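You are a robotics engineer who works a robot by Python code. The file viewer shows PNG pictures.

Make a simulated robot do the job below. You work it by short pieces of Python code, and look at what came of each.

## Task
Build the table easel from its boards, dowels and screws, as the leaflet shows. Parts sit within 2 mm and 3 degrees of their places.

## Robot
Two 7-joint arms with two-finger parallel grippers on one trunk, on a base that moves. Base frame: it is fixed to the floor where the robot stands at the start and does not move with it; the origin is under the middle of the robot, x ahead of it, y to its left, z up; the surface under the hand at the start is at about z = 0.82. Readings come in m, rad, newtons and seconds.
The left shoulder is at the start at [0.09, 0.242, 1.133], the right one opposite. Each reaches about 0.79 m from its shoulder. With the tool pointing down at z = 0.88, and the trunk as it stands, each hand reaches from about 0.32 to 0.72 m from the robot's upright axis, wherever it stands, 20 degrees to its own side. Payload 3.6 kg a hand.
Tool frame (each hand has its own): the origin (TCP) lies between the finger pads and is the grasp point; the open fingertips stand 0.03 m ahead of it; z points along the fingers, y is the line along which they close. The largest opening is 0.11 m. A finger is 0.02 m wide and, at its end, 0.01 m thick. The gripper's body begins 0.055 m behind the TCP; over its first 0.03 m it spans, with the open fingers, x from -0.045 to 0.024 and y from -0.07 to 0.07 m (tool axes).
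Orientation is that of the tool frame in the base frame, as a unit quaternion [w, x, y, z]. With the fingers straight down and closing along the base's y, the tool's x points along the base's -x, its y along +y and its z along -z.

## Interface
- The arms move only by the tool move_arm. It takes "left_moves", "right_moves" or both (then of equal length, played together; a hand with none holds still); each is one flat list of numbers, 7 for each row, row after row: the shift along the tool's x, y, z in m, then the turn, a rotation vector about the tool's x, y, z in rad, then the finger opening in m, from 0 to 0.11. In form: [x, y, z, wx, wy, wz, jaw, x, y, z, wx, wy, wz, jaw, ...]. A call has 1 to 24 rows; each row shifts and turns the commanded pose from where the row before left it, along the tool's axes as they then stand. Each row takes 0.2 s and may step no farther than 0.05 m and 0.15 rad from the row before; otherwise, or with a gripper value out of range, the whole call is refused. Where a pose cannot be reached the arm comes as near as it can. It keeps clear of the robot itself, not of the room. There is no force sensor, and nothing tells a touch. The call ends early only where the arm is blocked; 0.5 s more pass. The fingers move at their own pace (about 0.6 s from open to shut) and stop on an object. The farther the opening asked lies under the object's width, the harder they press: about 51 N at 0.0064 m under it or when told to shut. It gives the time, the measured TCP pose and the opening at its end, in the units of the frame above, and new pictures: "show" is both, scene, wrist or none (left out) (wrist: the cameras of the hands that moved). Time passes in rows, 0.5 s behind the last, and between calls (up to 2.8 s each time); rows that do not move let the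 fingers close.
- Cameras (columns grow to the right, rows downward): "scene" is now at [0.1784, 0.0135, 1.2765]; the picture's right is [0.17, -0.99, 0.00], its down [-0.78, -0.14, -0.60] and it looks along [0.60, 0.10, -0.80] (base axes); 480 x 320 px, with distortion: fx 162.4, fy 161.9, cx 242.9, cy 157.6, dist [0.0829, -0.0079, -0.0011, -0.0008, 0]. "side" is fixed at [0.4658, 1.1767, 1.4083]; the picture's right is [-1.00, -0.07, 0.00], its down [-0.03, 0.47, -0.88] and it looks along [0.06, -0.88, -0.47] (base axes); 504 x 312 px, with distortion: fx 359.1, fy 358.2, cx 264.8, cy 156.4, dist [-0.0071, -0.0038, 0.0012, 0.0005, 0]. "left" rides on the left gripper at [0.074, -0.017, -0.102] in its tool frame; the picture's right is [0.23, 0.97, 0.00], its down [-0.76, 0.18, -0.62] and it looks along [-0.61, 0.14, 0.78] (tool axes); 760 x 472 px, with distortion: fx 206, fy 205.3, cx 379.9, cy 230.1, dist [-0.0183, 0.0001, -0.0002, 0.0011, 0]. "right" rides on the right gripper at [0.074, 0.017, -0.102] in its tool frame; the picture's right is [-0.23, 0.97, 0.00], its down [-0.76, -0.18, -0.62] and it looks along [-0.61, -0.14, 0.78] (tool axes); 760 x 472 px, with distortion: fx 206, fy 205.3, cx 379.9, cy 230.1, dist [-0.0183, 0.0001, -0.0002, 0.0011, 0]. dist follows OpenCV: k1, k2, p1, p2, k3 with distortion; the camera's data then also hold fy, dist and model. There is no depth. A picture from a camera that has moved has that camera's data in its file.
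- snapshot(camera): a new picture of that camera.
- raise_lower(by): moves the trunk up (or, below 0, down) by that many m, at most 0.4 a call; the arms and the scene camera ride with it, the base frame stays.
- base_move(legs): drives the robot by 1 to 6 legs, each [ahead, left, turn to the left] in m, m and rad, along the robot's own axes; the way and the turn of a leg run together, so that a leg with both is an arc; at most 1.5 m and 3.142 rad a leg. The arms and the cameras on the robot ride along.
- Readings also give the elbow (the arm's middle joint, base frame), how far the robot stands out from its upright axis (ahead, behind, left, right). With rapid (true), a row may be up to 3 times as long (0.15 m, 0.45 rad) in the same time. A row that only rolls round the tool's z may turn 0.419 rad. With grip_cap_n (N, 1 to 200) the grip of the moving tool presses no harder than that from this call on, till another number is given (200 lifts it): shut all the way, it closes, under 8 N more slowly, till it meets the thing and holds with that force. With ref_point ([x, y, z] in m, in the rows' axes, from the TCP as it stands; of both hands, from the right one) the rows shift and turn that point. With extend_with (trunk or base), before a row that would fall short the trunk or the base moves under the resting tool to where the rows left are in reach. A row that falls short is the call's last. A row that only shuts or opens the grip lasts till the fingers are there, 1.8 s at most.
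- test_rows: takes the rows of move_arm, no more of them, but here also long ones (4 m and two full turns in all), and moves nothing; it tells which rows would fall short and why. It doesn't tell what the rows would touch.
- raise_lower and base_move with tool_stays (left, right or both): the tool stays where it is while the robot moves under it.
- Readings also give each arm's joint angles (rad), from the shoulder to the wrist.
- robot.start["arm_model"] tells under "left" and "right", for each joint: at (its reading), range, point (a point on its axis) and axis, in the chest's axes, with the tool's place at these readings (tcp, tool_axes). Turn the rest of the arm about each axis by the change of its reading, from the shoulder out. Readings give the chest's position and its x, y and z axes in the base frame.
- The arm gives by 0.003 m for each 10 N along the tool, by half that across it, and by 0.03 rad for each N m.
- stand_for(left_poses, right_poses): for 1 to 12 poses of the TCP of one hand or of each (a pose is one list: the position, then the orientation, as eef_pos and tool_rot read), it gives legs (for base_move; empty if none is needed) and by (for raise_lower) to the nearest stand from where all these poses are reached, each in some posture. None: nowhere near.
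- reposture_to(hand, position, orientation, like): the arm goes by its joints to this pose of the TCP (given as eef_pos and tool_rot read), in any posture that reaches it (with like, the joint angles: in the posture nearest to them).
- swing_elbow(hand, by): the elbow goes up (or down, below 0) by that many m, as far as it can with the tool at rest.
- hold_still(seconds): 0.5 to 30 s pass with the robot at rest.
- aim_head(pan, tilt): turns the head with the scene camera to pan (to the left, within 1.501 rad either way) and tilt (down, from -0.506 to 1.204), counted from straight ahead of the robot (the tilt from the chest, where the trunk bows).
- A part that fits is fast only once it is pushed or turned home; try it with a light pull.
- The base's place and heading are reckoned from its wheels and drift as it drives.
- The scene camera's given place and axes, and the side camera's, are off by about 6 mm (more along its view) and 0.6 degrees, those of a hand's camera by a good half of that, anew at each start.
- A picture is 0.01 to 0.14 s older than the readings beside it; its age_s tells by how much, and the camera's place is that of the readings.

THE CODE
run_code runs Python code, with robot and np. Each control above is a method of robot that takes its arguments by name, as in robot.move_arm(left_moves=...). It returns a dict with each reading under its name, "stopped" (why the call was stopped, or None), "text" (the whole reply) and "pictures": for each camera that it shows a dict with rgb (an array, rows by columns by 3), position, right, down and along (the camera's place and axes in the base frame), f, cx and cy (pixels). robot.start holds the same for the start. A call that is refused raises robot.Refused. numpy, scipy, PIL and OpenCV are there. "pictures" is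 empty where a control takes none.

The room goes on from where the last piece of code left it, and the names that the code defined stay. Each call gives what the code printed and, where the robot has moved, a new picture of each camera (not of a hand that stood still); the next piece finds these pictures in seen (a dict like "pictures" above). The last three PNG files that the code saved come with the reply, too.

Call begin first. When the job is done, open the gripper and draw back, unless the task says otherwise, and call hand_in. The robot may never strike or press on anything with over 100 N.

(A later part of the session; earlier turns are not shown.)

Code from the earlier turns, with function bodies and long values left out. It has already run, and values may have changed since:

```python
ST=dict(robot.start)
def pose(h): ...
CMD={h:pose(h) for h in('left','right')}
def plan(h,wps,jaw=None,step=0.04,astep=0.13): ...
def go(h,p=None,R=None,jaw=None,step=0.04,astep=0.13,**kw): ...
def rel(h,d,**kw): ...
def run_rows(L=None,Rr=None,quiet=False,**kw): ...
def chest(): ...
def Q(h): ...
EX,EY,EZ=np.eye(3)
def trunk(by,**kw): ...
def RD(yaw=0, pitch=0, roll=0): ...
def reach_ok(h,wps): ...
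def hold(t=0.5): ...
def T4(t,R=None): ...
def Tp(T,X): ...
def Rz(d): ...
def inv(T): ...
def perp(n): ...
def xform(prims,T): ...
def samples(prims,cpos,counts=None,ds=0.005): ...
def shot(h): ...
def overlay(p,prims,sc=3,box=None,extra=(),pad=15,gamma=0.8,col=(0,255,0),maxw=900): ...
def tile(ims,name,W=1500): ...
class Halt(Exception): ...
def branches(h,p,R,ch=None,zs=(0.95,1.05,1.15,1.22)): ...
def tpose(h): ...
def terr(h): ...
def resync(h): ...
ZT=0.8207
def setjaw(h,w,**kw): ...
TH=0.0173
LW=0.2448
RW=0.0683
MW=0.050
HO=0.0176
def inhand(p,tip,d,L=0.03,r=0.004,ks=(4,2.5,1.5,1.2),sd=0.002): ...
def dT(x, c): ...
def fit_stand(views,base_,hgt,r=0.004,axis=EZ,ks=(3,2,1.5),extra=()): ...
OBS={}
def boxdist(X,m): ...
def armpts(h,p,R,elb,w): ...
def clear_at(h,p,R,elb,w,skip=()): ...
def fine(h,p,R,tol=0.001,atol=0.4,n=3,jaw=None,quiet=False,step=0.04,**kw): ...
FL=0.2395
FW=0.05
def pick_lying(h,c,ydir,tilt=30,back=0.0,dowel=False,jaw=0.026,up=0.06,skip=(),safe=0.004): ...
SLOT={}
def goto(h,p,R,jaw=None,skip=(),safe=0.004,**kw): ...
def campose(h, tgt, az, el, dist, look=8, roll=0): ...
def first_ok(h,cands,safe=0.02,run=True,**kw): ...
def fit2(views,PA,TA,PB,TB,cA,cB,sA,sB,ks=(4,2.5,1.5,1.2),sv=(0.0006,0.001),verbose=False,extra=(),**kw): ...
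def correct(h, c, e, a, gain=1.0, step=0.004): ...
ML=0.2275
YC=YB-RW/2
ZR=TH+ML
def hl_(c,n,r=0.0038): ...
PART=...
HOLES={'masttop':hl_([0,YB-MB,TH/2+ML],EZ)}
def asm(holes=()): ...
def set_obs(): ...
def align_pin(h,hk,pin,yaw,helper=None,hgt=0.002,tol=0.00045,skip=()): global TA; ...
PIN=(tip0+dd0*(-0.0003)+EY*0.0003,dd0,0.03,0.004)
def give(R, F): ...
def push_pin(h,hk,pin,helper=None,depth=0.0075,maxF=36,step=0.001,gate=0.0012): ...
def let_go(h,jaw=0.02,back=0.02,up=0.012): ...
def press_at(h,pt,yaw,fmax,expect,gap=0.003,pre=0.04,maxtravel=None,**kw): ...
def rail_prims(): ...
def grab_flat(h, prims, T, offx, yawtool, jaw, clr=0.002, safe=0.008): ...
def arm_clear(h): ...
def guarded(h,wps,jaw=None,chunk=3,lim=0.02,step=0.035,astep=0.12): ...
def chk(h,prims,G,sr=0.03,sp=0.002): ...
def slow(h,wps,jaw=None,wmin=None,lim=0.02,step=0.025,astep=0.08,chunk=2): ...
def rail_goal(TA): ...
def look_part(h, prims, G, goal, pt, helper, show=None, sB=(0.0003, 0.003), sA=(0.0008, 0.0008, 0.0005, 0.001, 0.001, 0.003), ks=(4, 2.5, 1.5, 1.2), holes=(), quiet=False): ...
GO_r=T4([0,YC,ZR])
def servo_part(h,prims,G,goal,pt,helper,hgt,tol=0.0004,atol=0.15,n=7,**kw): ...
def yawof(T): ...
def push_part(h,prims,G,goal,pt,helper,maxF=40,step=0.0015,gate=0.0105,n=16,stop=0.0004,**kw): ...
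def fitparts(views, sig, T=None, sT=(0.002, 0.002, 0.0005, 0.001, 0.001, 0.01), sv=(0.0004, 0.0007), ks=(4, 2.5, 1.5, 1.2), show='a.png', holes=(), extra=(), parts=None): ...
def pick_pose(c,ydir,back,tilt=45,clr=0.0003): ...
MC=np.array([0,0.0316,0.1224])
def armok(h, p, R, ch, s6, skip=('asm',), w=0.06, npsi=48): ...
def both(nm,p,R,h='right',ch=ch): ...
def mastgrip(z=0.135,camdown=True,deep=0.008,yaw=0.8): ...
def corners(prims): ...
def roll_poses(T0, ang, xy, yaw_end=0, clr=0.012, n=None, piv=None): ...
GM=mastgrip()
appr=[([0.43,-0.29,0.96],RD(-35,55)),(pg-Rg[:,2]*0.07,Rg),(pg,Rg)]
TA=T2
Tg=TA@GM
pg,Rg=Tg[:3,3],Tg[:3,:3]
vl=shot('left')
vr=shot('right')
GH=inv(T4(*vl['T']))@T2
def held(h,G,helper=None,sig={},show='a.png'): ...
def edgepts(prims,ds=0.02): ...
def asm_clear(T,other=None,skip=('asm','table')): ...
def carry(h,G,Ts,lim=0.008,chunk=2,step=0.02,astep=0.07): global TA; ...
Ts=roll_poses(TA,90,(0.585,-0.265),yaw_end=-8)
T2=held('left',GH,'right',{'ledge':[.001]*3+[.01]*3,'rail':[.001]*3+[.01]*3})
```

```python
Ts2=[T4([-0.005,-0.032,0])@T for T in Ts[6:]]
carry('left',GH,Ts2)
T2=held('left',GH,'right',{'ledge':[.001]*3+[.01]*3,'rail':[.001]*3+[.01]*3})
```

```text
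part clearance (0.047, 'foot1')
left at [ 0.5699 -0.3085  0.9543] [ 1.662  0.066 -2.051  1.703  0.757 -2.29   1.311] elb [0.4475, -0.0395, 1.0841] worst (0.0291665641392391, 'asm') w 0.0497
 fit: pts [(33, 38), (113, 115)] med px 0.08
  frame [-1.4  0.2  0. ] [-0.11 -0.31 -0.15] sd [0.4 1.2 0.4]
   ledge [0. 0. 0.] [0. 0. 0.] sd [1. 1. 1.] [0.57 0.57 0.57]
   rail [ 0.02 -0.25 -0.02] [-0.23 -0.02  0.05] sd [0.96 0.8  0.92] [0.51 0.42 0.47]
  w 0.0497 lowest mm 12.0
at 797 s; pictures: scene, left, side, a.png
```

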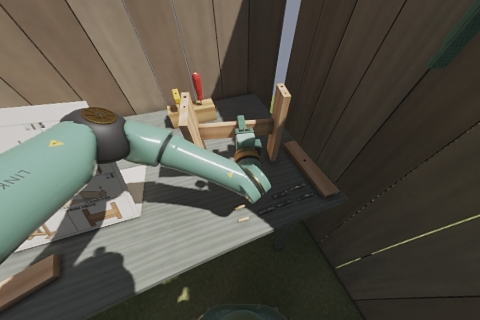

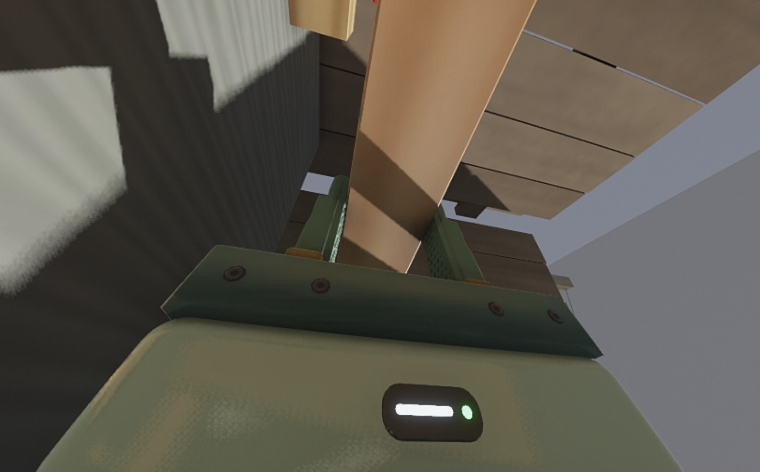

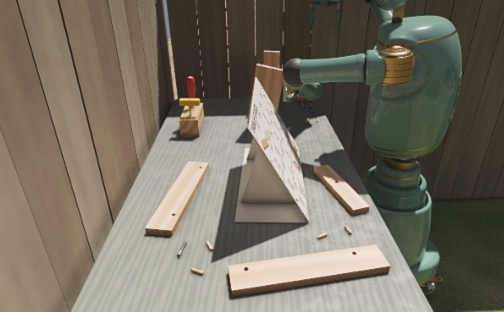

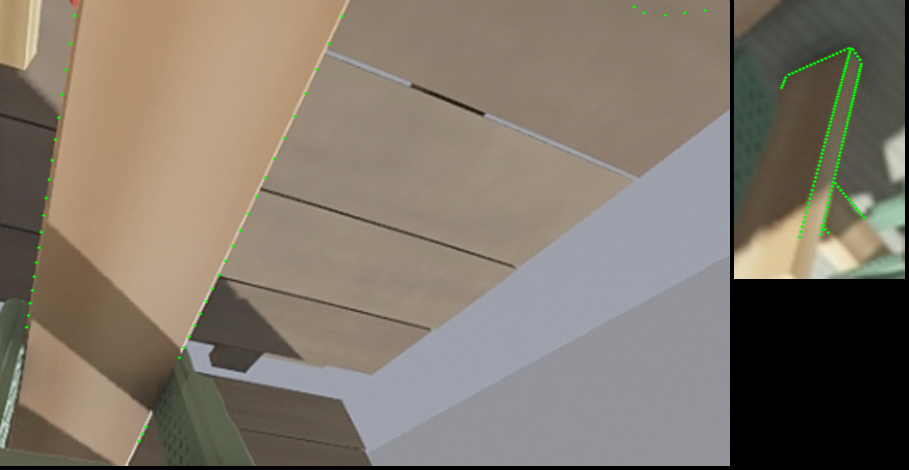

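```python
goto('right',[0.40,-0.42,1.22],RD(40,25),safe=0.02)
vr=shot('right');vs=shot('scene');vd=shot('side')
def twisted(a):
    P=dict(PART);P['ledge']=xform(PART['ledge'],dT(np.r_[0,0,0,0,0,np.radians(a)],np.array([0,0.0316,0])));return P
TA=T4(*tpose('left'))@GH
ims=[]
for a in(9,):
    pr=xform([m for v in twisted(a).values() for m in v],TA);print(a,(corners(pr)[:,2].min()-ZT)*1000)
    ims+=[overlay(v,pr,sc=5,maxw=600,pad=25) for v in(vr,vs,vd)]
tile(ims,'a.png')
```

```text
right at [ 0.4004 -0.4244  1.2224] w 0.0999 err mm [ 0.4 -4.4  2.4] deg [ 0.38  0.08 -0.16]
9 0.5777870855572242
at 799 s; pictures: scene, right, side, a.png
```

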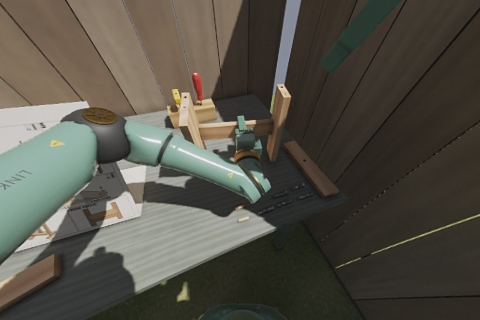

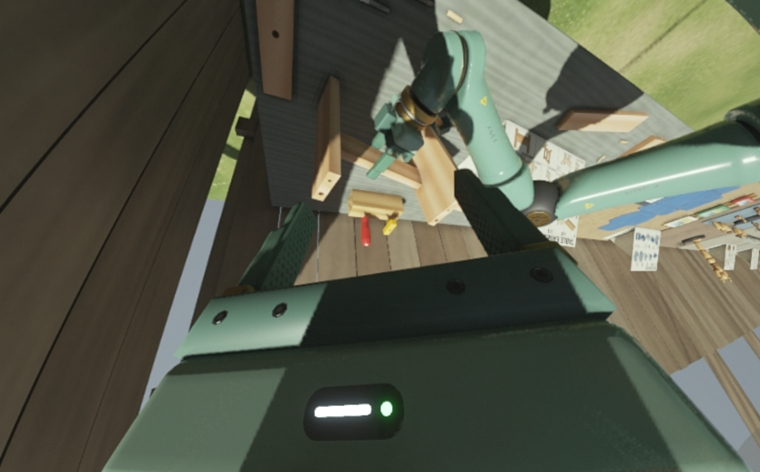

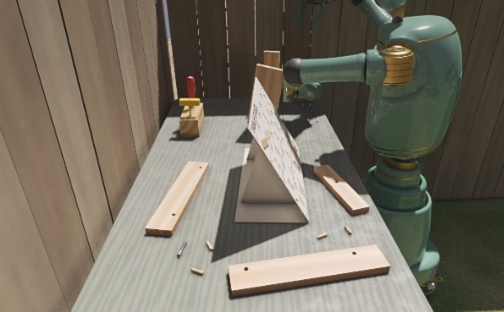

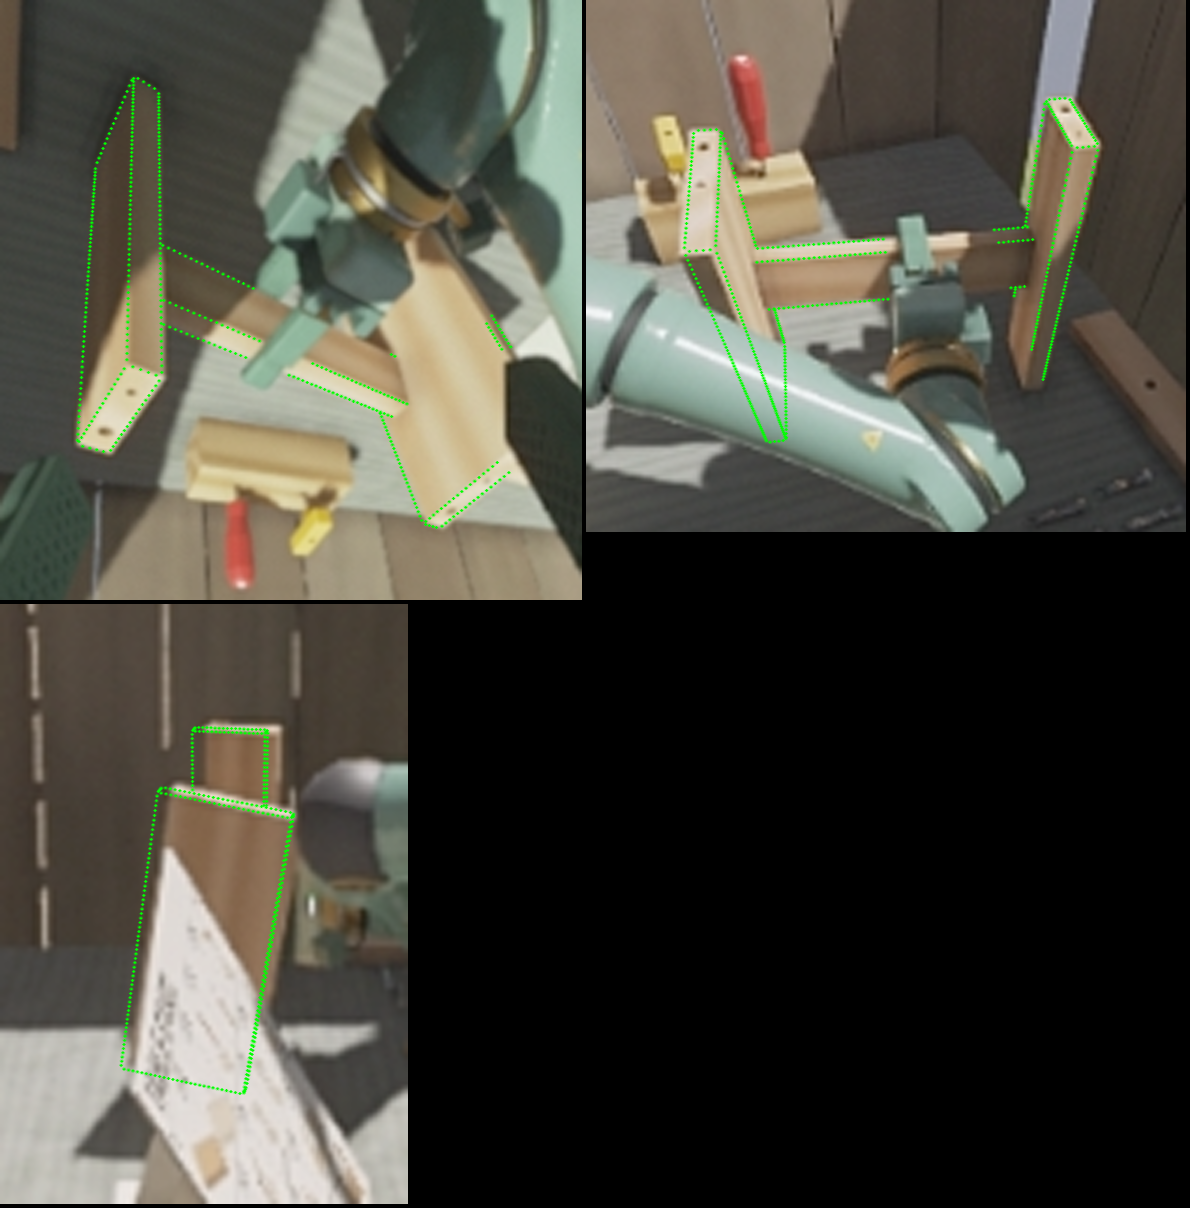

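```python
T2=fitparts([shot('left'),vr],{'ledge':[.0005]*3+[.003,.003,.03],'rail':[.0005]*3+[.003,.003,.01]},parts=twisted(9),sT=(.001,.001,.001,.004,.004,.004),show=None)
th0=9+np.degrees(fitparts.x[11]);print(th0)
def arc(th): th=np.radians(th);return np.array([0.0863*np.cos(th)-0.1224*np.sin(th),0.1224*np.cos(th)+0.0863*np.sin(th)])
t0=tpose('left')[0];low=Tp(T4(*tpose('left'))@GH,corners(asm()))[:,2].min()-ZT;print(low,arc(th0)-arc(0))
c0=CMD['left'][0].copy();Yw=TA[:3,1].copy();sc=low/(arc(th0)-arc(0))[1]
for th in np.linspace(th0,0,7)[1:]:
    d=arc(th)-arc(th0);go('left',c0+Yw*d[0]+EZ*d[1]*sc,quiet=True,check=False,step=0.003)
print(terr('left'))
T2=held('left',GH,'right',{'ledge':[.0005]*3+[.003,.003,.03],'rail':[.0005]*3+[.003,.003,.01]})
```

```text
fit: pts [(32, 33), (334, 343)] med px 0.13
  frame [-1.2  0.2  0.3] [-0.11 -0.14 -0.13] sd [0.4 0.6 0.3]
   ledge [0.12 0.08 0.11] [-0.01  0.05  0.94] sd [0.38 0.37 0.45] [0.17 0.16 0.41]
   rail [-0.34 -0.14 -0.14] [ 0.07 -0.02  0.07] sd [0.42 0.39 0.42] [0.15 0.11 0.25]
9.939917219573308
0.011651657325594367 [-0.0224  0.0131]
(array([ 0.5, -0.1, -1.2]), array([0.13, 0.51, 0.04]))
 fit: pts [(35, 36), (373, 382)] med px 0.14
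  frame [-1.6  0.6  0.1] [-0.16 -0.42 -0.15] sd [0.4 0.5 0.3]
   ledge [0.02 0.02 0.16] [0.07 0.06 0.42] sd [0.3  0.36 0.41] [0.15 0.15 0.39]
   rail [-0.34  0.08 -0.18] [-0.    0.03 -0.11] sd [0.43 0.43 0.41] [0.15 0.12 0.4 ]
  w 0.0497 lowest mm -0.8
at 804 s; pictures: scene, left, side, a.png
```

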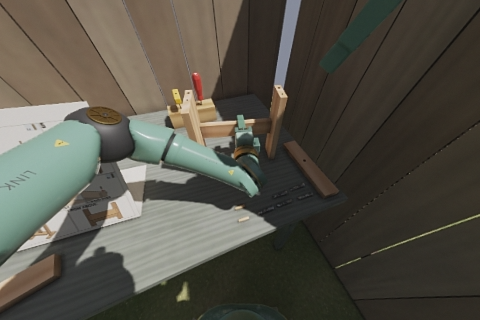

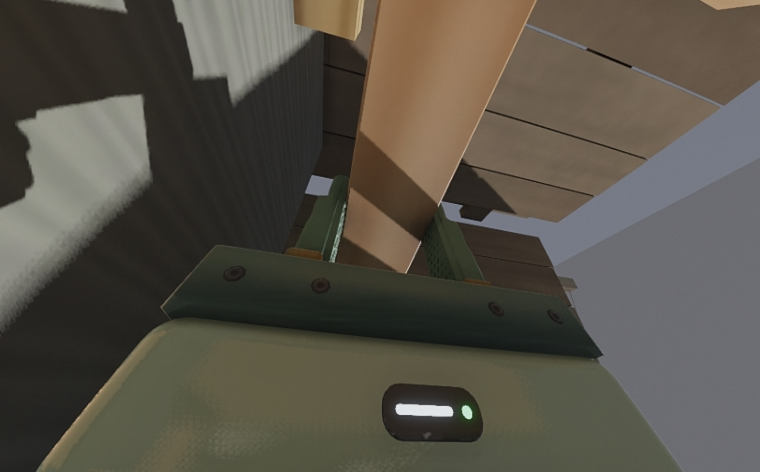

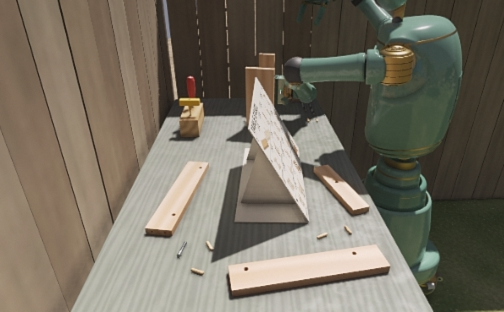

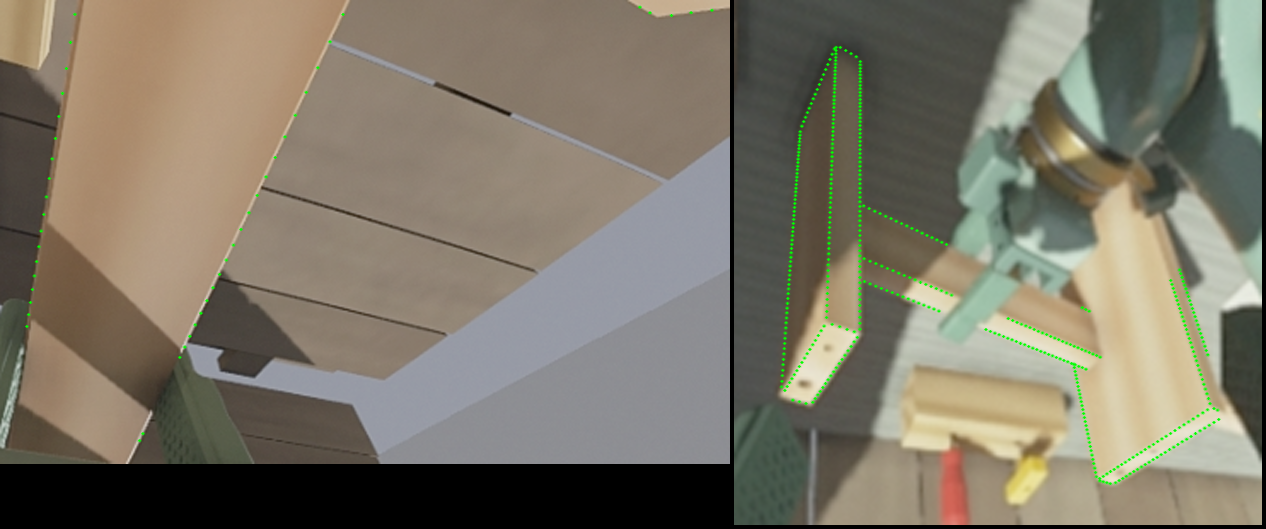

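```python
t,R=tpose('left');yv=R[:,1]*np.sign(R[2,1]);a=np.degrees(np.cross(yv,EZ));Zw=T2[:3,2];a=Zw*(a@Zw);print('tilt about mast axis',a)
correct('left',Tp(T2,MC),[0,0,-0.001],a);print(terr('left'));t,R=tpose('left');print(np.degrees(np.cross(R[:,1]*np.sign(R[2,1]),EZ)))
rel('left',[0,0,0.001],quiet=True,check=False)
setjaw('left',0.056);setjaw('left',0.075)
TA=T4(t,R)@GH;set_obs()
slow('left',[(CMD['left'][0]-CMD['left'][1][:,2]*0.085+[0,-0.015,0],None)],jaw=0.075,lim=0.008)
PART['rail']=[('box',GO_r.copy(),(LW,RW,TH))];PART['mast']=[('box',T4(MC),(MW,TH,ML))]
def level(T,col=0):
    # snap the frame so that its axis col is exactly vertical and it stands on the table
    v=T[:3,col]*np.sign(T[2,col]);T=dT(np.r_[0,0,0,np.cross(v,EZ)],Tp(T,MC))@T;T[2,3]+=ZT-Tp(T,corners(asm()))[:,2].min();return T
TA=level(TA)
T2=fitparts([shot('left'),shot('right')],{'ledge':[.0003]*3+[.002,.002,.01],'rail':[.0005]*3+[.002,.002,.01],'mast':[.0003]*3+[.002,.002,.02]},sT=(.002,.002,.0003,.0005,.0005,.01))
```

```text
tilt about mast axis [ 0.0853  0.7192 -0.0006]
(array([ 0.1, -0.2, -0.6]), array([ 0.07,  0.14, -0.07]))
[-0.0631  0.3805  0.    ]
left at [ 0.5083 -0.3161  0.9423] [ 1.482  0.045 -1.943  1.792  0.794 -2.581  1.367] elb [0.434, -0.0416, 1.0339] clear 0.052 leaflet w 0.0747
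 fit: pts [(89, 93), (432, 455)] med px 0.13
  frame [-1.8  0.6 -0.2] [-0.   -0.   -0.23] sd [0.4 0.5 0.2]
   ledge [0.15 0.02 0.06] [-0.02  0.04  0.06] sd [0.25 0.26 0.27] [0.11 0.1  0.14]
   rail [-0.24 -0.31 -0.18] [-0.02 -0.    0.18] sd [0.4  0.41 0.36] [0.11 0.08 0.19]
   mast [ 0.17  0.05 -0.  ] [0.01 0.01 0.93] sd [0.24 0.25 0.3 ] [0.1  0.06 0.41]
at 807 s; pictures: scene, left, side, a.png
```

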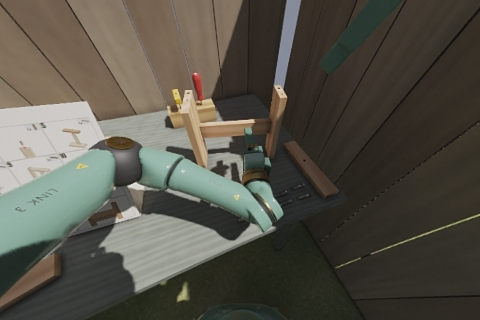

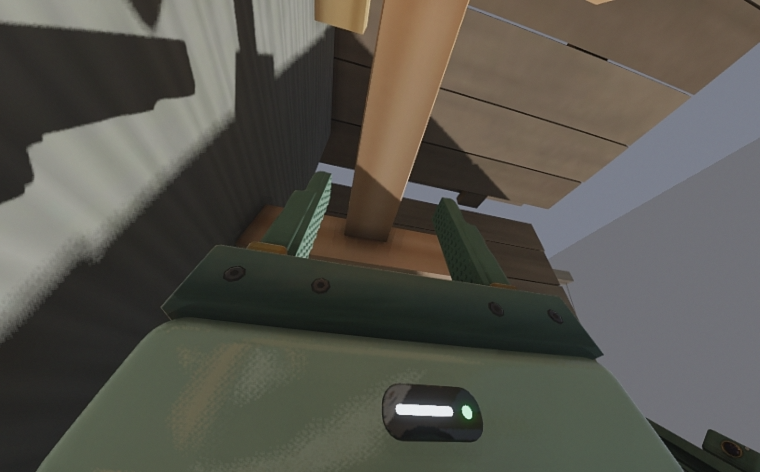

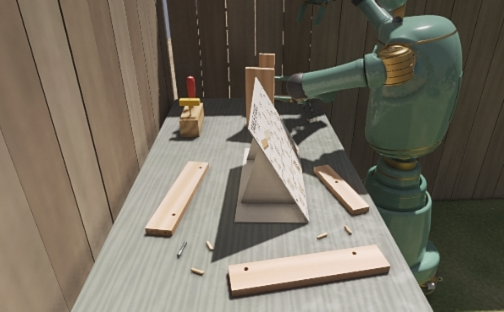

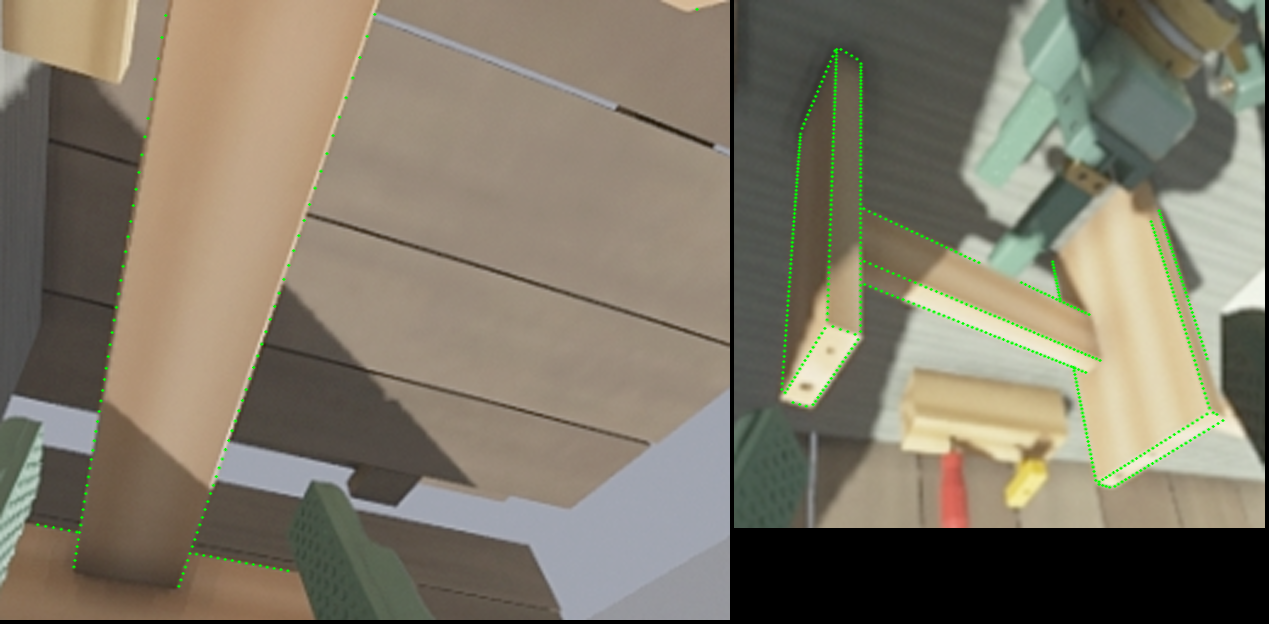

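```python
TA=level(T2);PART['mast']=[('box',T4(MC,Rz(0.7)),(MW,TH,ML))];set_obs()
HOLES.update(Lledge=hl_([-LW/2,YC+HO,0],-EX),Lrail=hl_([-LW/2,YC+HO,ZR],-EX),pLledge=hl_([-LW/2,YC-HO,0],-EX,0.0025),pLrail=hl_([-LW/2,YC-HO,ZR],-EX,0.0025))
hw=Tp(TA,HOLES['Lledge'][1]);print(hw,Tp(TA,HOLES['Lrail'][1]))
goto('right',[0.36,-0.50,1.2],RD(60,15),safe=0.02,quiet=True)
pc,Rc=campose('left',hw,-48,22,0.24,look=8);print(pc)
p0,R0=CMD['left']
w=first_ok('left',[[([0.47,-0.33,1.0],Rz(-25)@R0),([0.47,-0.28,1.16],RD(-40,70)),(pc,Rc)]],safe=0.005,run=False)
slow('left',w,jaw=0.1,lim=0.012)
T2=fitparts([shot('left'),shot('right')],{},sT=(.002,.002,.0003,.0005,.0005,.005),holes=list(HOLES))
```

```text
[ 0.6219 -0.1785  1.0655] [ 0.5923 -0.4215  1.0655]
[ 0.5674 -0.088   1.167 ]
ok, clearance 0.039
left at [ 0.5688 -0.087   1.1698] [ 1.712  1.178 -1.03   2.157  1.73  -1.204  0.801] elb [0.3528, 0.2767, 1.1411] clear 0.124 leaflet w 0.0996
 fit: pts [(275, 290), (389, 407)] med px 0.16
  frame [ 0.9  0.5 -0.4] [-0.03 -0.02  0.06] sd [0.4 0.4 0.2]
at 823 s; pictures: scene, right, left, side, a.png
```

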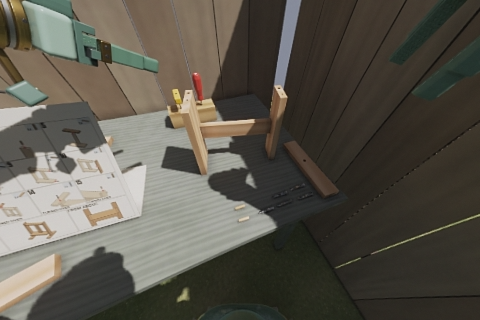

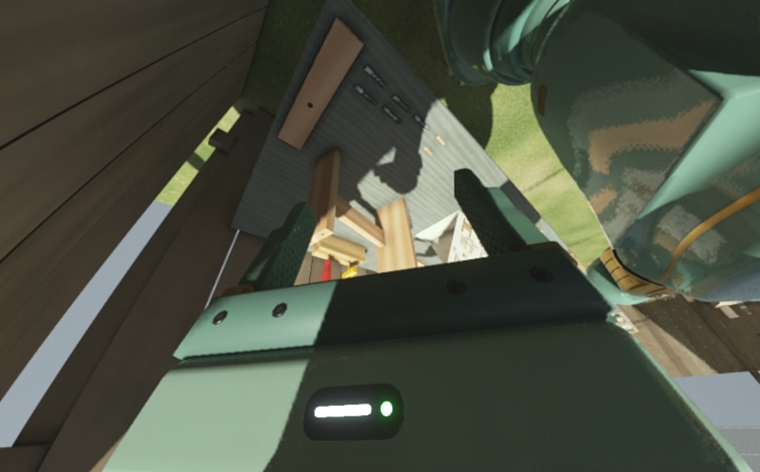

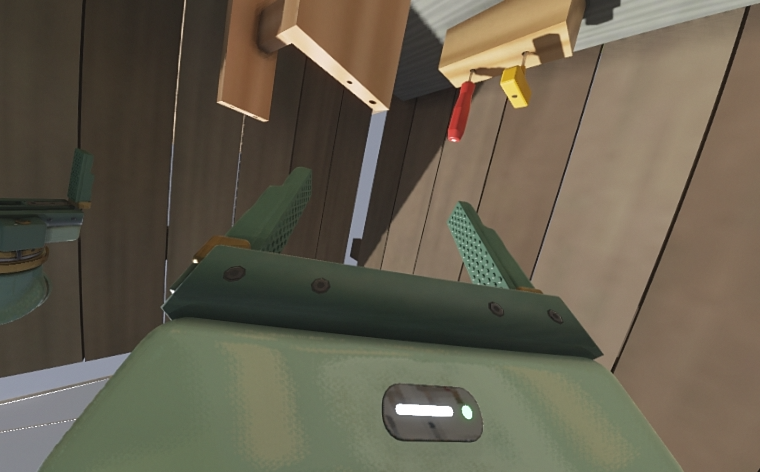

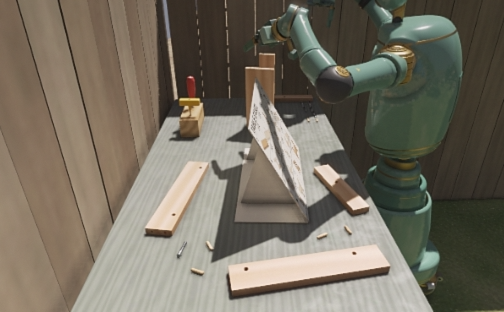

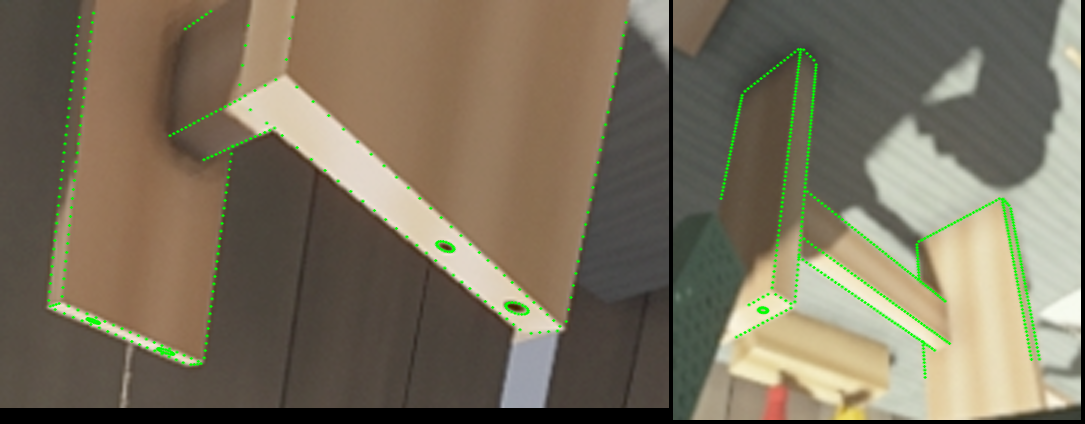

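```python
TA=level(T2);set_obs()
_clear_at0=clear_at
def clear_at(h,p,R,elb,w,skip=()):
    out=_clear_at0(h,p,R,elb,w,skip)
    if 'other' not in skip:
        o='left' if h=='right' else 'right';X,r,lab=armpts(h,p,R,elb,w);Y,s,_=armpts(o,*pose(o),np.array(ST[o+'_elbow']),ST[o+'_width'])
        d=np.linalg.norm(X[:,None]-Y[None],axis=2)-r[:,None]-s[None]-0.012;i=d.min(1).argmin();out['other']=(float(d.min()),lab[i])
    return out
pc,Rc=campose('left',hw,-72,21,0.29,look=6);goto('left',pc,Rc,safe=0.015)
goto('right',[0.36,-0.42,1.1],RD(-83,-10),safe=0.02)
ims=pick_lying('right',SLOT['d2'],96.7,tilt=45,back=0.0085,dowel=True)
(tip,d),im=inhand(shot('right'),PIN[0],PIN[1]);pin=(tip,d,0.03,0.004);print(pin);tile(ims+[im],'a.png')
```

```text
left at [ 0.5935 -0.0255  1.1881] w 0.0996 err mm [-0.2  1.6  0.9] deg [-0.01 -0.01  0.04]
right at [ 0.3592 -0.4207  1.0985] w 0.0999 err mm [-0.8 -0.7 -1.5] deg [ 0.27 -0.3   0.38]
  dowel (array([ 0.3513, -0.2612]), np.float64(97.06112252337218), 31.1, 229)
  picked, width 0.0059 0.0059
 fit: pts [(18, 18)] med px 0.19
  inhand [ 1.2118 -0.2197 -0.9317] [0.169  0.1262 9.124 ]
(array([0.0106, 0.0001, 0.0444]), array([ 0.7071, -0.0009,  0.7071]), 0.03, 0.004)
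at 839 s; pictures: scene, right, left, side, a.png
```

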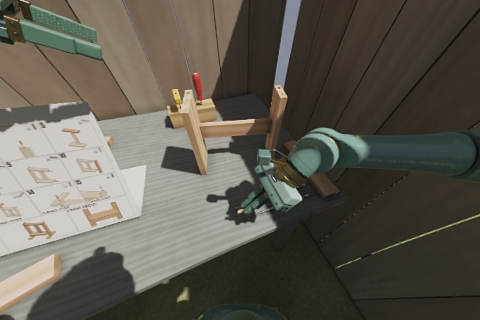

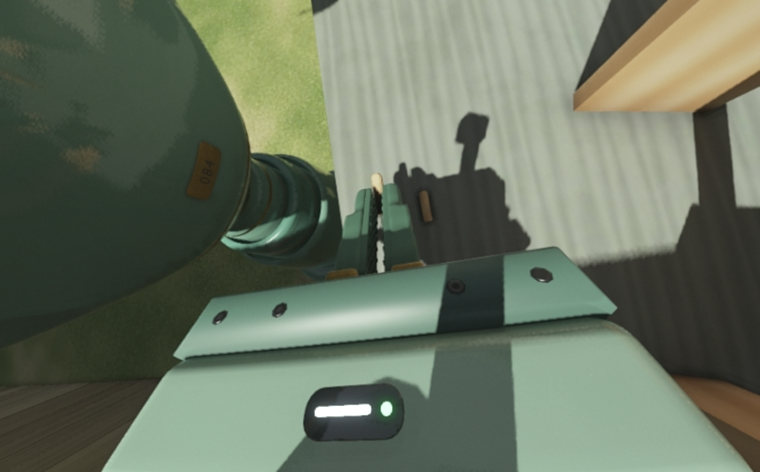

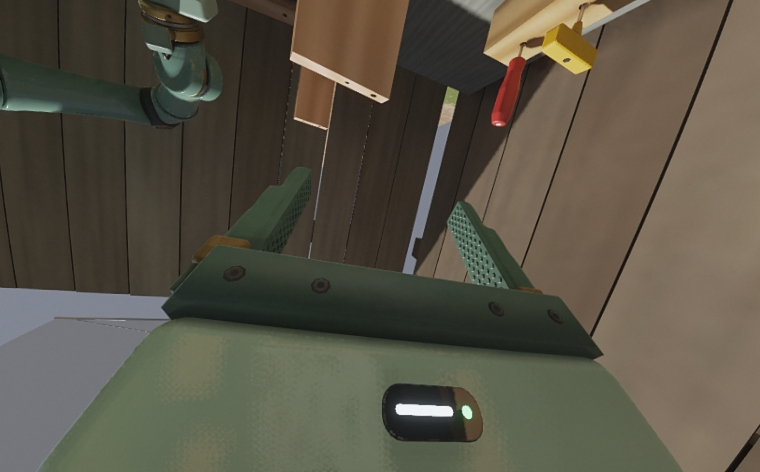

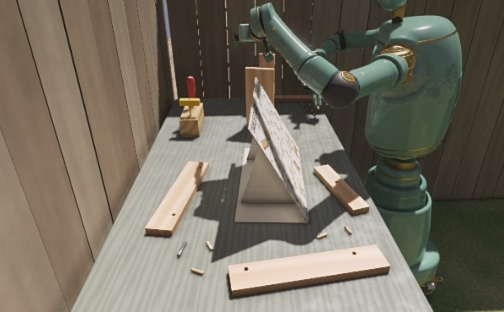

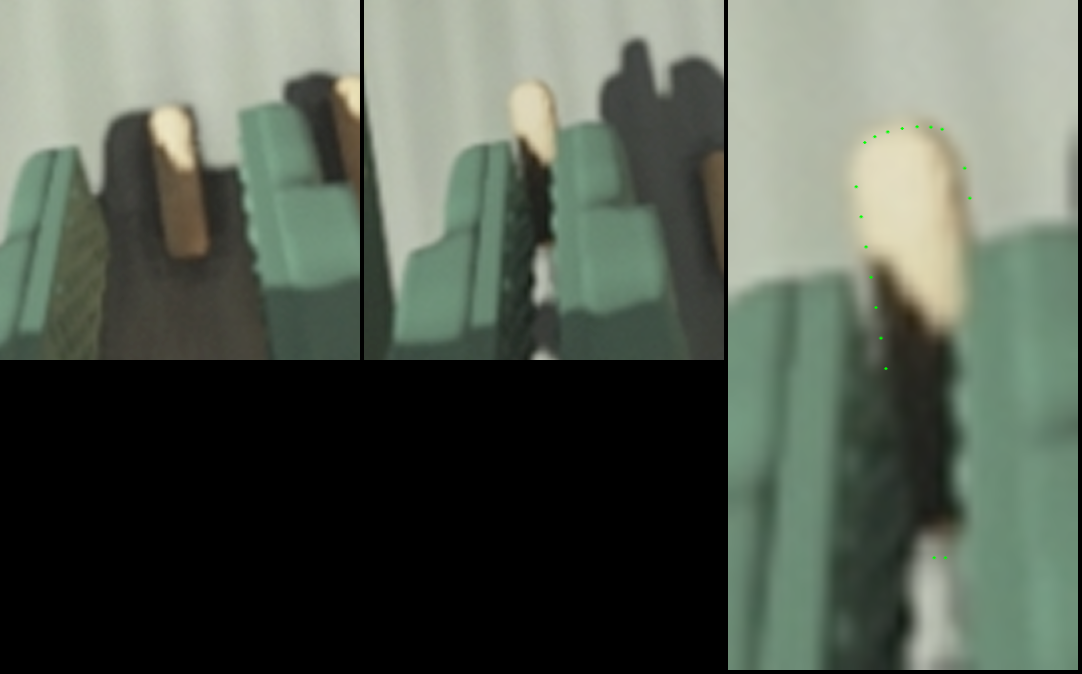

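```python
goto('right',[0.38,-0.33,1.12],RD(-45,0),safe=0.015,quiet=True)
goto('right',[0.52,-0.24,1.16],RD(0,45),safe=0.015,quiet=True)
e=align_pin('right','Lledge',pin,0,'left');print(Q('right'),ST['right_width'])
```

```text
near {'other': (0.017, 'hand', [0.6, -0.18, 1.11])}
  need [-0.69  1.65 -8.45] asm [-0.8  0.6 -0.3] pin [-0.2 -0.  -0.3]
  need [-0.75  1.38 -3.86] asm [-1.5  0.1 -1.1] pin [-0.2 -0.  -0.1]
  need [-0.61  0.   -1.85] asm [-1.   0.5 -0.8] pin [-0.2  0.  -0.2]
  need [-0.18  0.33 -0.74] asm [-0.8  0.4 -0.7] pin [-0.1 -0.   0. ]
[ 2.283 -0.145 -1.854  1.33  -2.126  1.299 -2.14 ] 0.0059
at 847 s; pictures: scene, right, side, a.png
```

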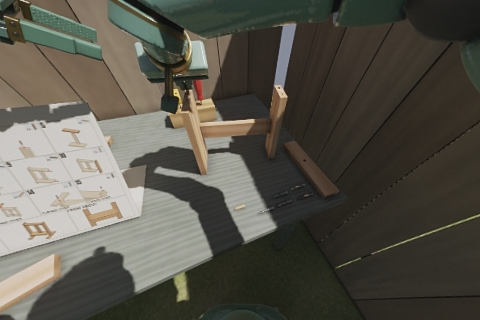

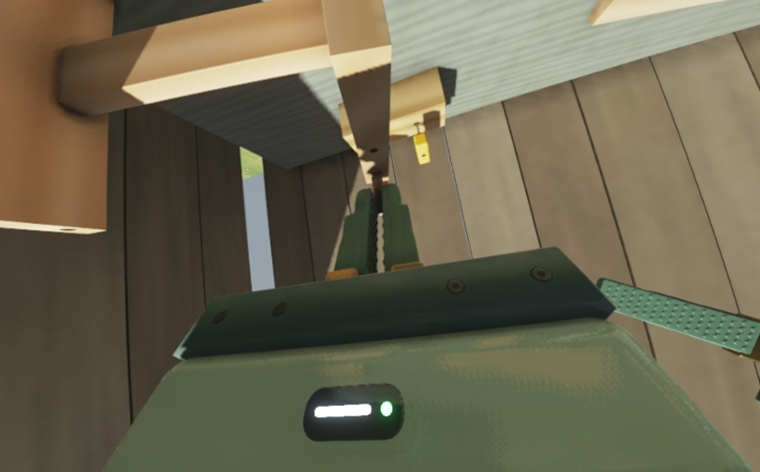

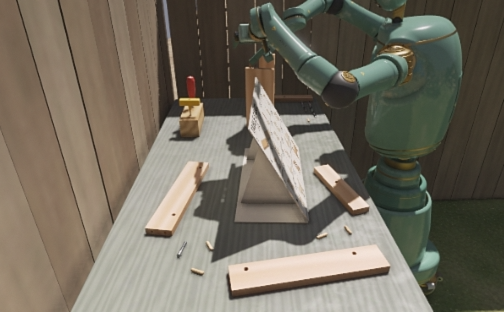

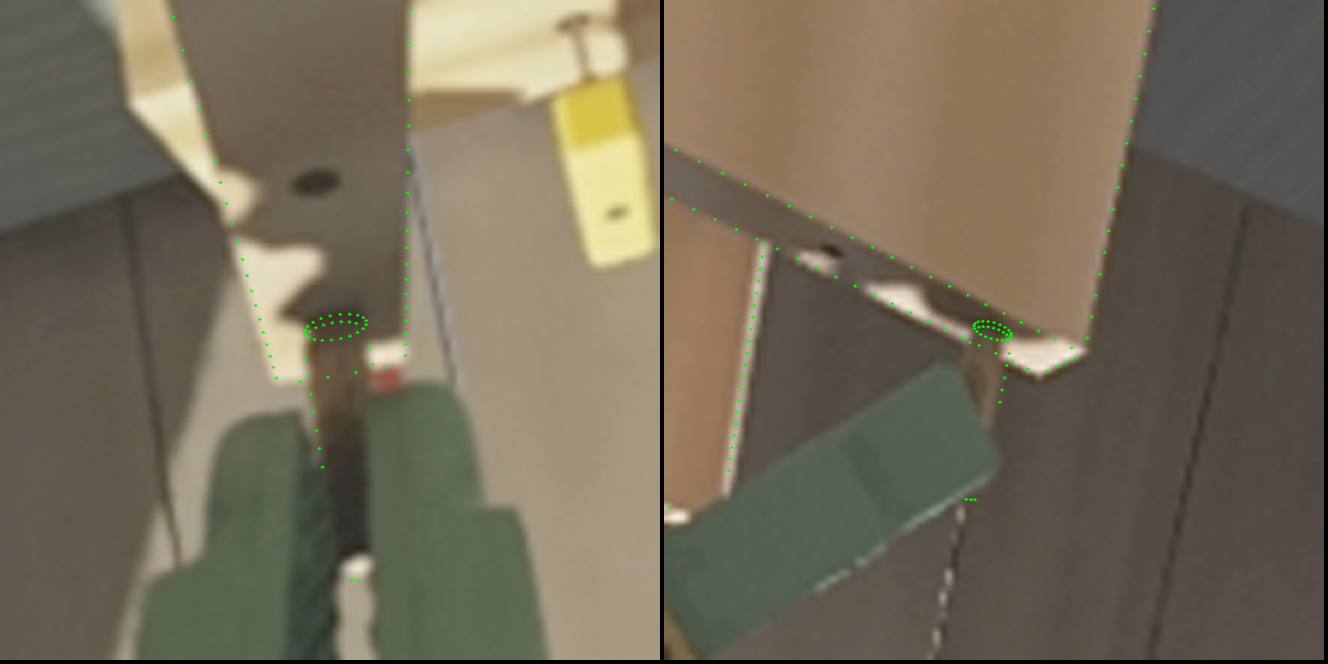

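```python
dep,F=push_pin('right','Lledge',pin,'left');print(ST['right_width'],fit2.x[:6]*1000)
```

```text
push (depth,N) [(-0.6, 4), (0.0, 6), (1.1, 6), (1.4, 9), (2.1, 10), (2.8, 11), (3.2, 14), (3.8, 16), (3.7, 21), (4.5, 22), (5.1, 23), (5.9, 24), (6.3, 27), (6.7, 30), (7.2, 32), (7.6, 34)] lat [-1.6 -0.3 -0. ]
0.0059 [-0.9447  0.1043 -0.0533  1.6599  0.0118  0.5229]
at 853 s; pictures: scene, right, side, b.png
```

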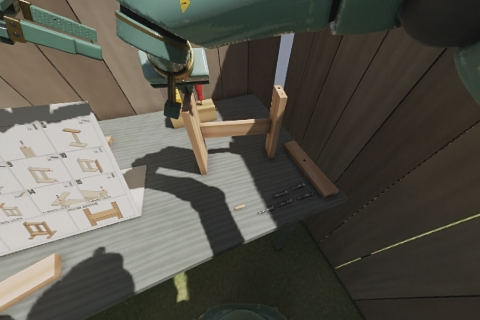

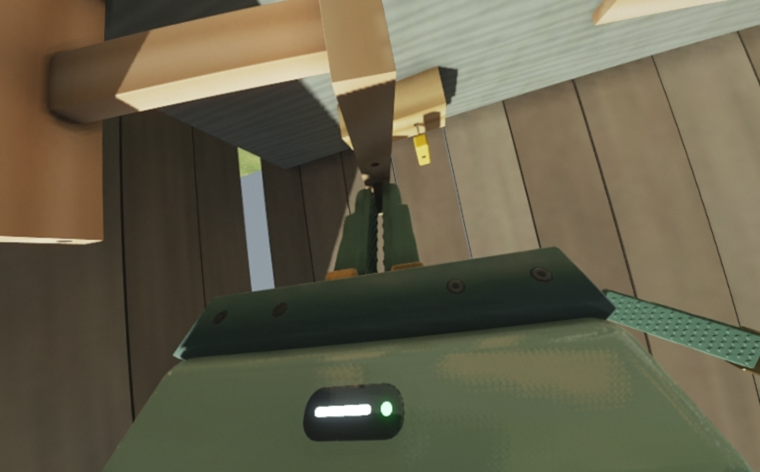

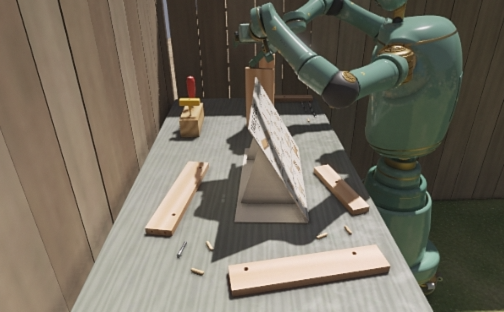

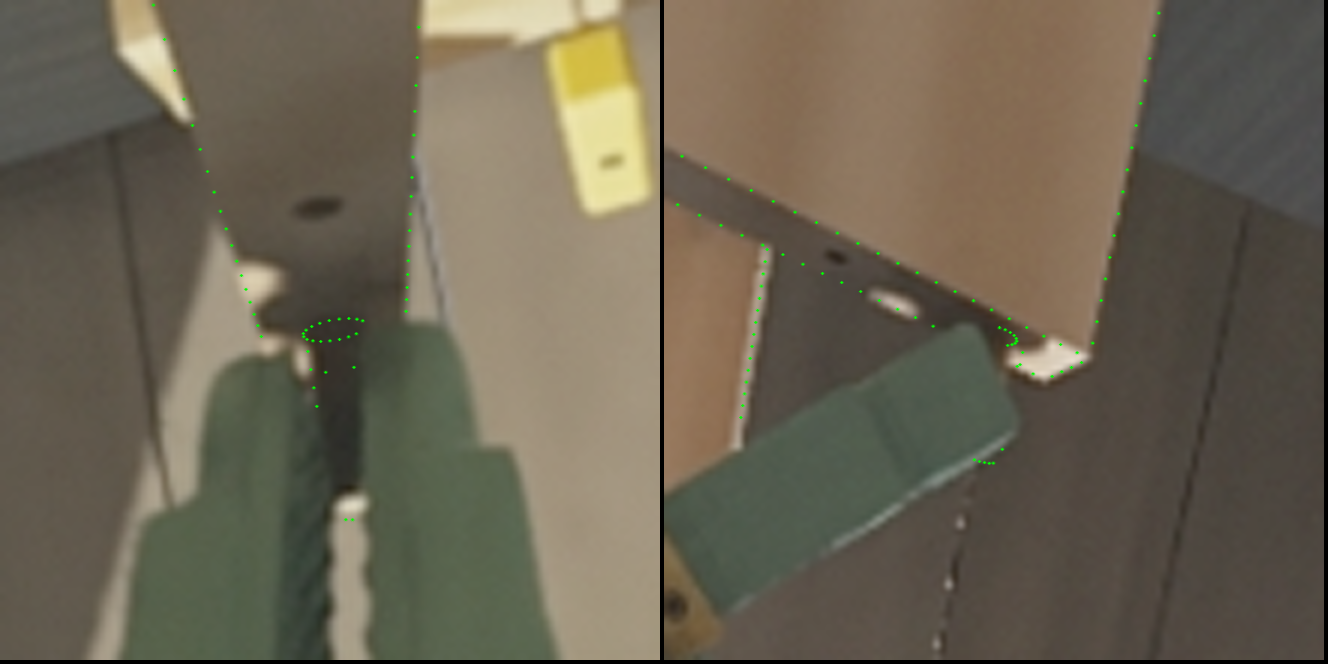

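```python
let_go('right')
def stand(hk,hgt,hands=('right','left'),r=0.004,name='a.png'):
    global TA
    V=[shot(h) for h in hands];TA=level(fitparts(V,{},sT=(.001,.001,.0003,.0005,.0005,.003),show=None),int(np.abs(TA[2,:3]).argmax()));set_obs()
    hw=Tp(TA,HOLES[hk][1]);x,ims=fit_stand(V,hw,hgt,r=r,extra=OBS['asm']);tile(ims,name)
    a,b=perp(EZ);return hw+a*(x[0]+x[3])+b*(x[1]+x[4])+EZ*x[2],x[2]
top,hg=stand('Lledge',0.0225);print(top,hg)
goto('right',[0.50,-0.36,1.15],RD(35,60),safe=0.01,jaw=0.03)
branches('left',top+[0,0,0.03],RD(-60,0))
```

```text
fit: pts [(247, 265), (148, 153)] med px 0.25
  frame [-1.4  0.9 -0.2] [0.01 0.01 0.07] sd [0.3 0.3 0.2]
 fit: pts [(36, 37), (36, 38)] med px 0.22
  stand [ 0.5614  0.7431 21.0744  1.0208  0.6191] [0.2324 0.2002 0.1652 0.3547 0.3325]
[ 0.6194 -0.1752  1.0866] 0.02107435688858287
right at [ 0.5004 -0.3614  1.1502] w 0.0298 err mm [ 0.4 -1.4  0.2] deg [0.1  0.12 0.16]
  s6 1 mg 0.68 [ 2.17  0.33 -1.71  1.07 -1.99  2.17  2.32] elb [0.44 0.04 1.25]
  s6 1 mg 0.33 [ 2.41  0.23 -2.24  1.07 -1.37  1.83  2.36] elb [0.41 0.03 1.3 ]
  s6 1 mg 0.03 [ 1.9   0.3  -1.17  1.07 -2.83  2.71  1.96] elb [0.46 0.03 1.19]
  s6 -1 mg 0.27 [ 1.98  0.32 -1.33  1.07  2.59 -2.51  0.96] elb [0.45 0.04 1.2 ]
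  s6 -1 mg 0.14 [ 2.25  0.31 -1.87  1.07  2.72 -2.05  0.59] elb [0.43 0.04 1.27]
at 858 s; pictures: scene, right, side, a.png
```

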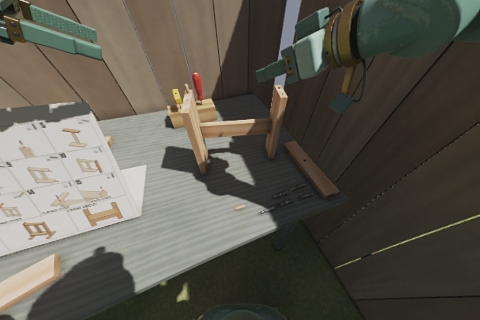

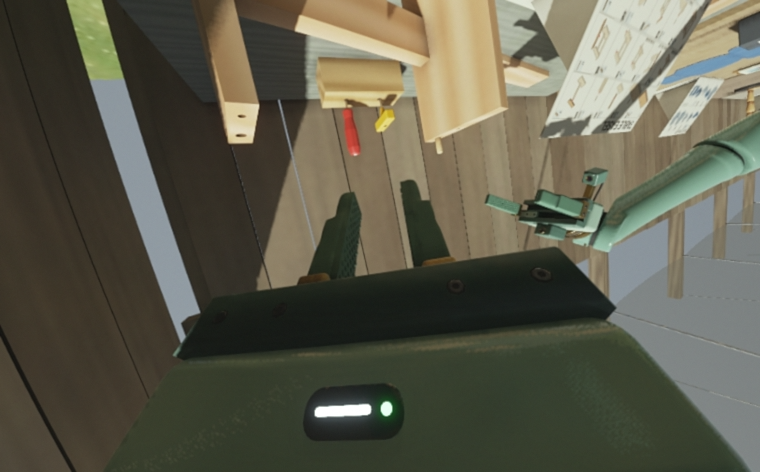

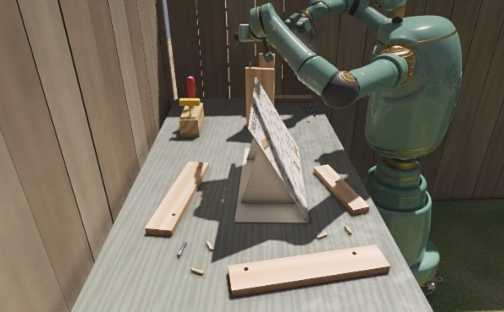

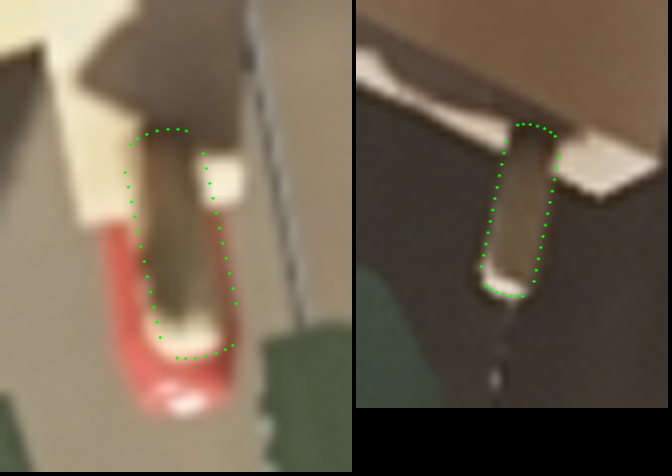

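```python
print(chest())
trunk(0.12,tool_stays='both');print(chest(),Q('left'),Q('right'))
for h in('left','right'):resync(h)
branches('left',top+[0,0,0.03],RD(-60,0));branches('right',top+[0,0,0.03],RD(0,0));branches('right',Tp(TA,HOLES['Lrail'][1])+[0,0,0.05],RD(0,0))
```

```text
(array([ 0.0715, -0.1886,  1.1372]), array([[ 0.9512,  0.2428,  0.1904],
       [-0.2382,  0.9701, -0.0472],
       [-0.1962, -0.0005,  0.9806]]))
chest [0.0359, -0.1801, 1.2558] [-0.371, 0.392] None {}
(array([ 0.0359, -0.1801,  1.2558]), array([[ 0.9658,  0.2429,  0.0909],
       [-0.2418,  0.9701, -0.0227],
       [-0.0937, -0.0001,  0.9956]])) [ 1.264  1.213 -0.993  1.716  2.398 -1.025 -0.466] [ 1.89   0.778 -1.878  2.011 -2.34   0.524 -2.428]
  s6 1 mg 0.65 [ 1.75  0.3  -1.55  0.99 -2.21  2.04  2.35] elb [0.43 0.04 1.28]
  s6 1 mg 0.49 [ 1.99  0.24 -2.08  0.99 -1.58  1.69  2.45] elb [0.41 0.03 1.34]
  s6 1 mg 0.09 [ 1.4   0.14 -0.71  0.99  2.76  2.77  1.68] elb [ 0.42 -0.    1.2 ]
  s6 -1 mg 0.66 [ 1.65  0.29 -1.33  0.99  2.2  -2.19  0.65] elb [0.43 0.03 1.26]
  s6 -1 mg 0.41 [ 1.9   0.28 -1.87  0.99  2.46 -1.82  0.43] elb [0.42 0.03 1.32]
  s6 -1 mg 0.21 [ 1.44  0.17 -0.81  0.99  2.05 -2.65  0.89] elb [0.42 0.01 1.2 ]
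  s6 -1 mg 0.05 [ 2.1   0.16 -2.38  0.99  2.81 -1.53  0.17] elb [0.4  0.01 1.37]
  s6 1 none
  s6 -1 none
  s6 1 mg 0.35 [ 1.7  -0.03 -1.34  0.45 -2.48  2.11  2.65] elb [ 0.31 -0.46  1.27]
  s6 1 mg 0.26 [ 1.81 -0.03 -1.85  0.45 -1.87  1.93  2.74] elb [ 0.3  -0.46  1.29]
  s6 1 mg 0.24 [ 1.55 -0.17 -0.38  0.45  2.62  2.39  2.32] elb [ 0.31 -0.43  1.24]
  s6 1 mg 0.21 [ 1.91 -0.09 -2.36  0.45 -1.29  1.79  2.74] elb [ 0.3  -0.45  1.31]
  s6 -1 mg 0.38 [ 1.75 -0.03 -1.55  0.45  2.27 -2.03  0.91] elb [ 0.31 -0.46  1.28]
  s6 -1 mg 0.34 [ 1.64 -0.06 -1.04  0.45  1.86 -2.21  0.99] elb [ 0.31 -0.45  1.26]
  s6 -1 mg 0.27 [ 1.56 -0.14 -0.53  0.45  1.43 -2.36  1.  ] elb [ 0.31 -0.44  1.25]
  s6 -1 mg 0.17 [ 1.86 -0.05 -2.05  0.45  2.69 -1.87  0.8 ] elb [ 0.3  -0.45  1.3 ]
at 860 s; pictures: scene, side
```

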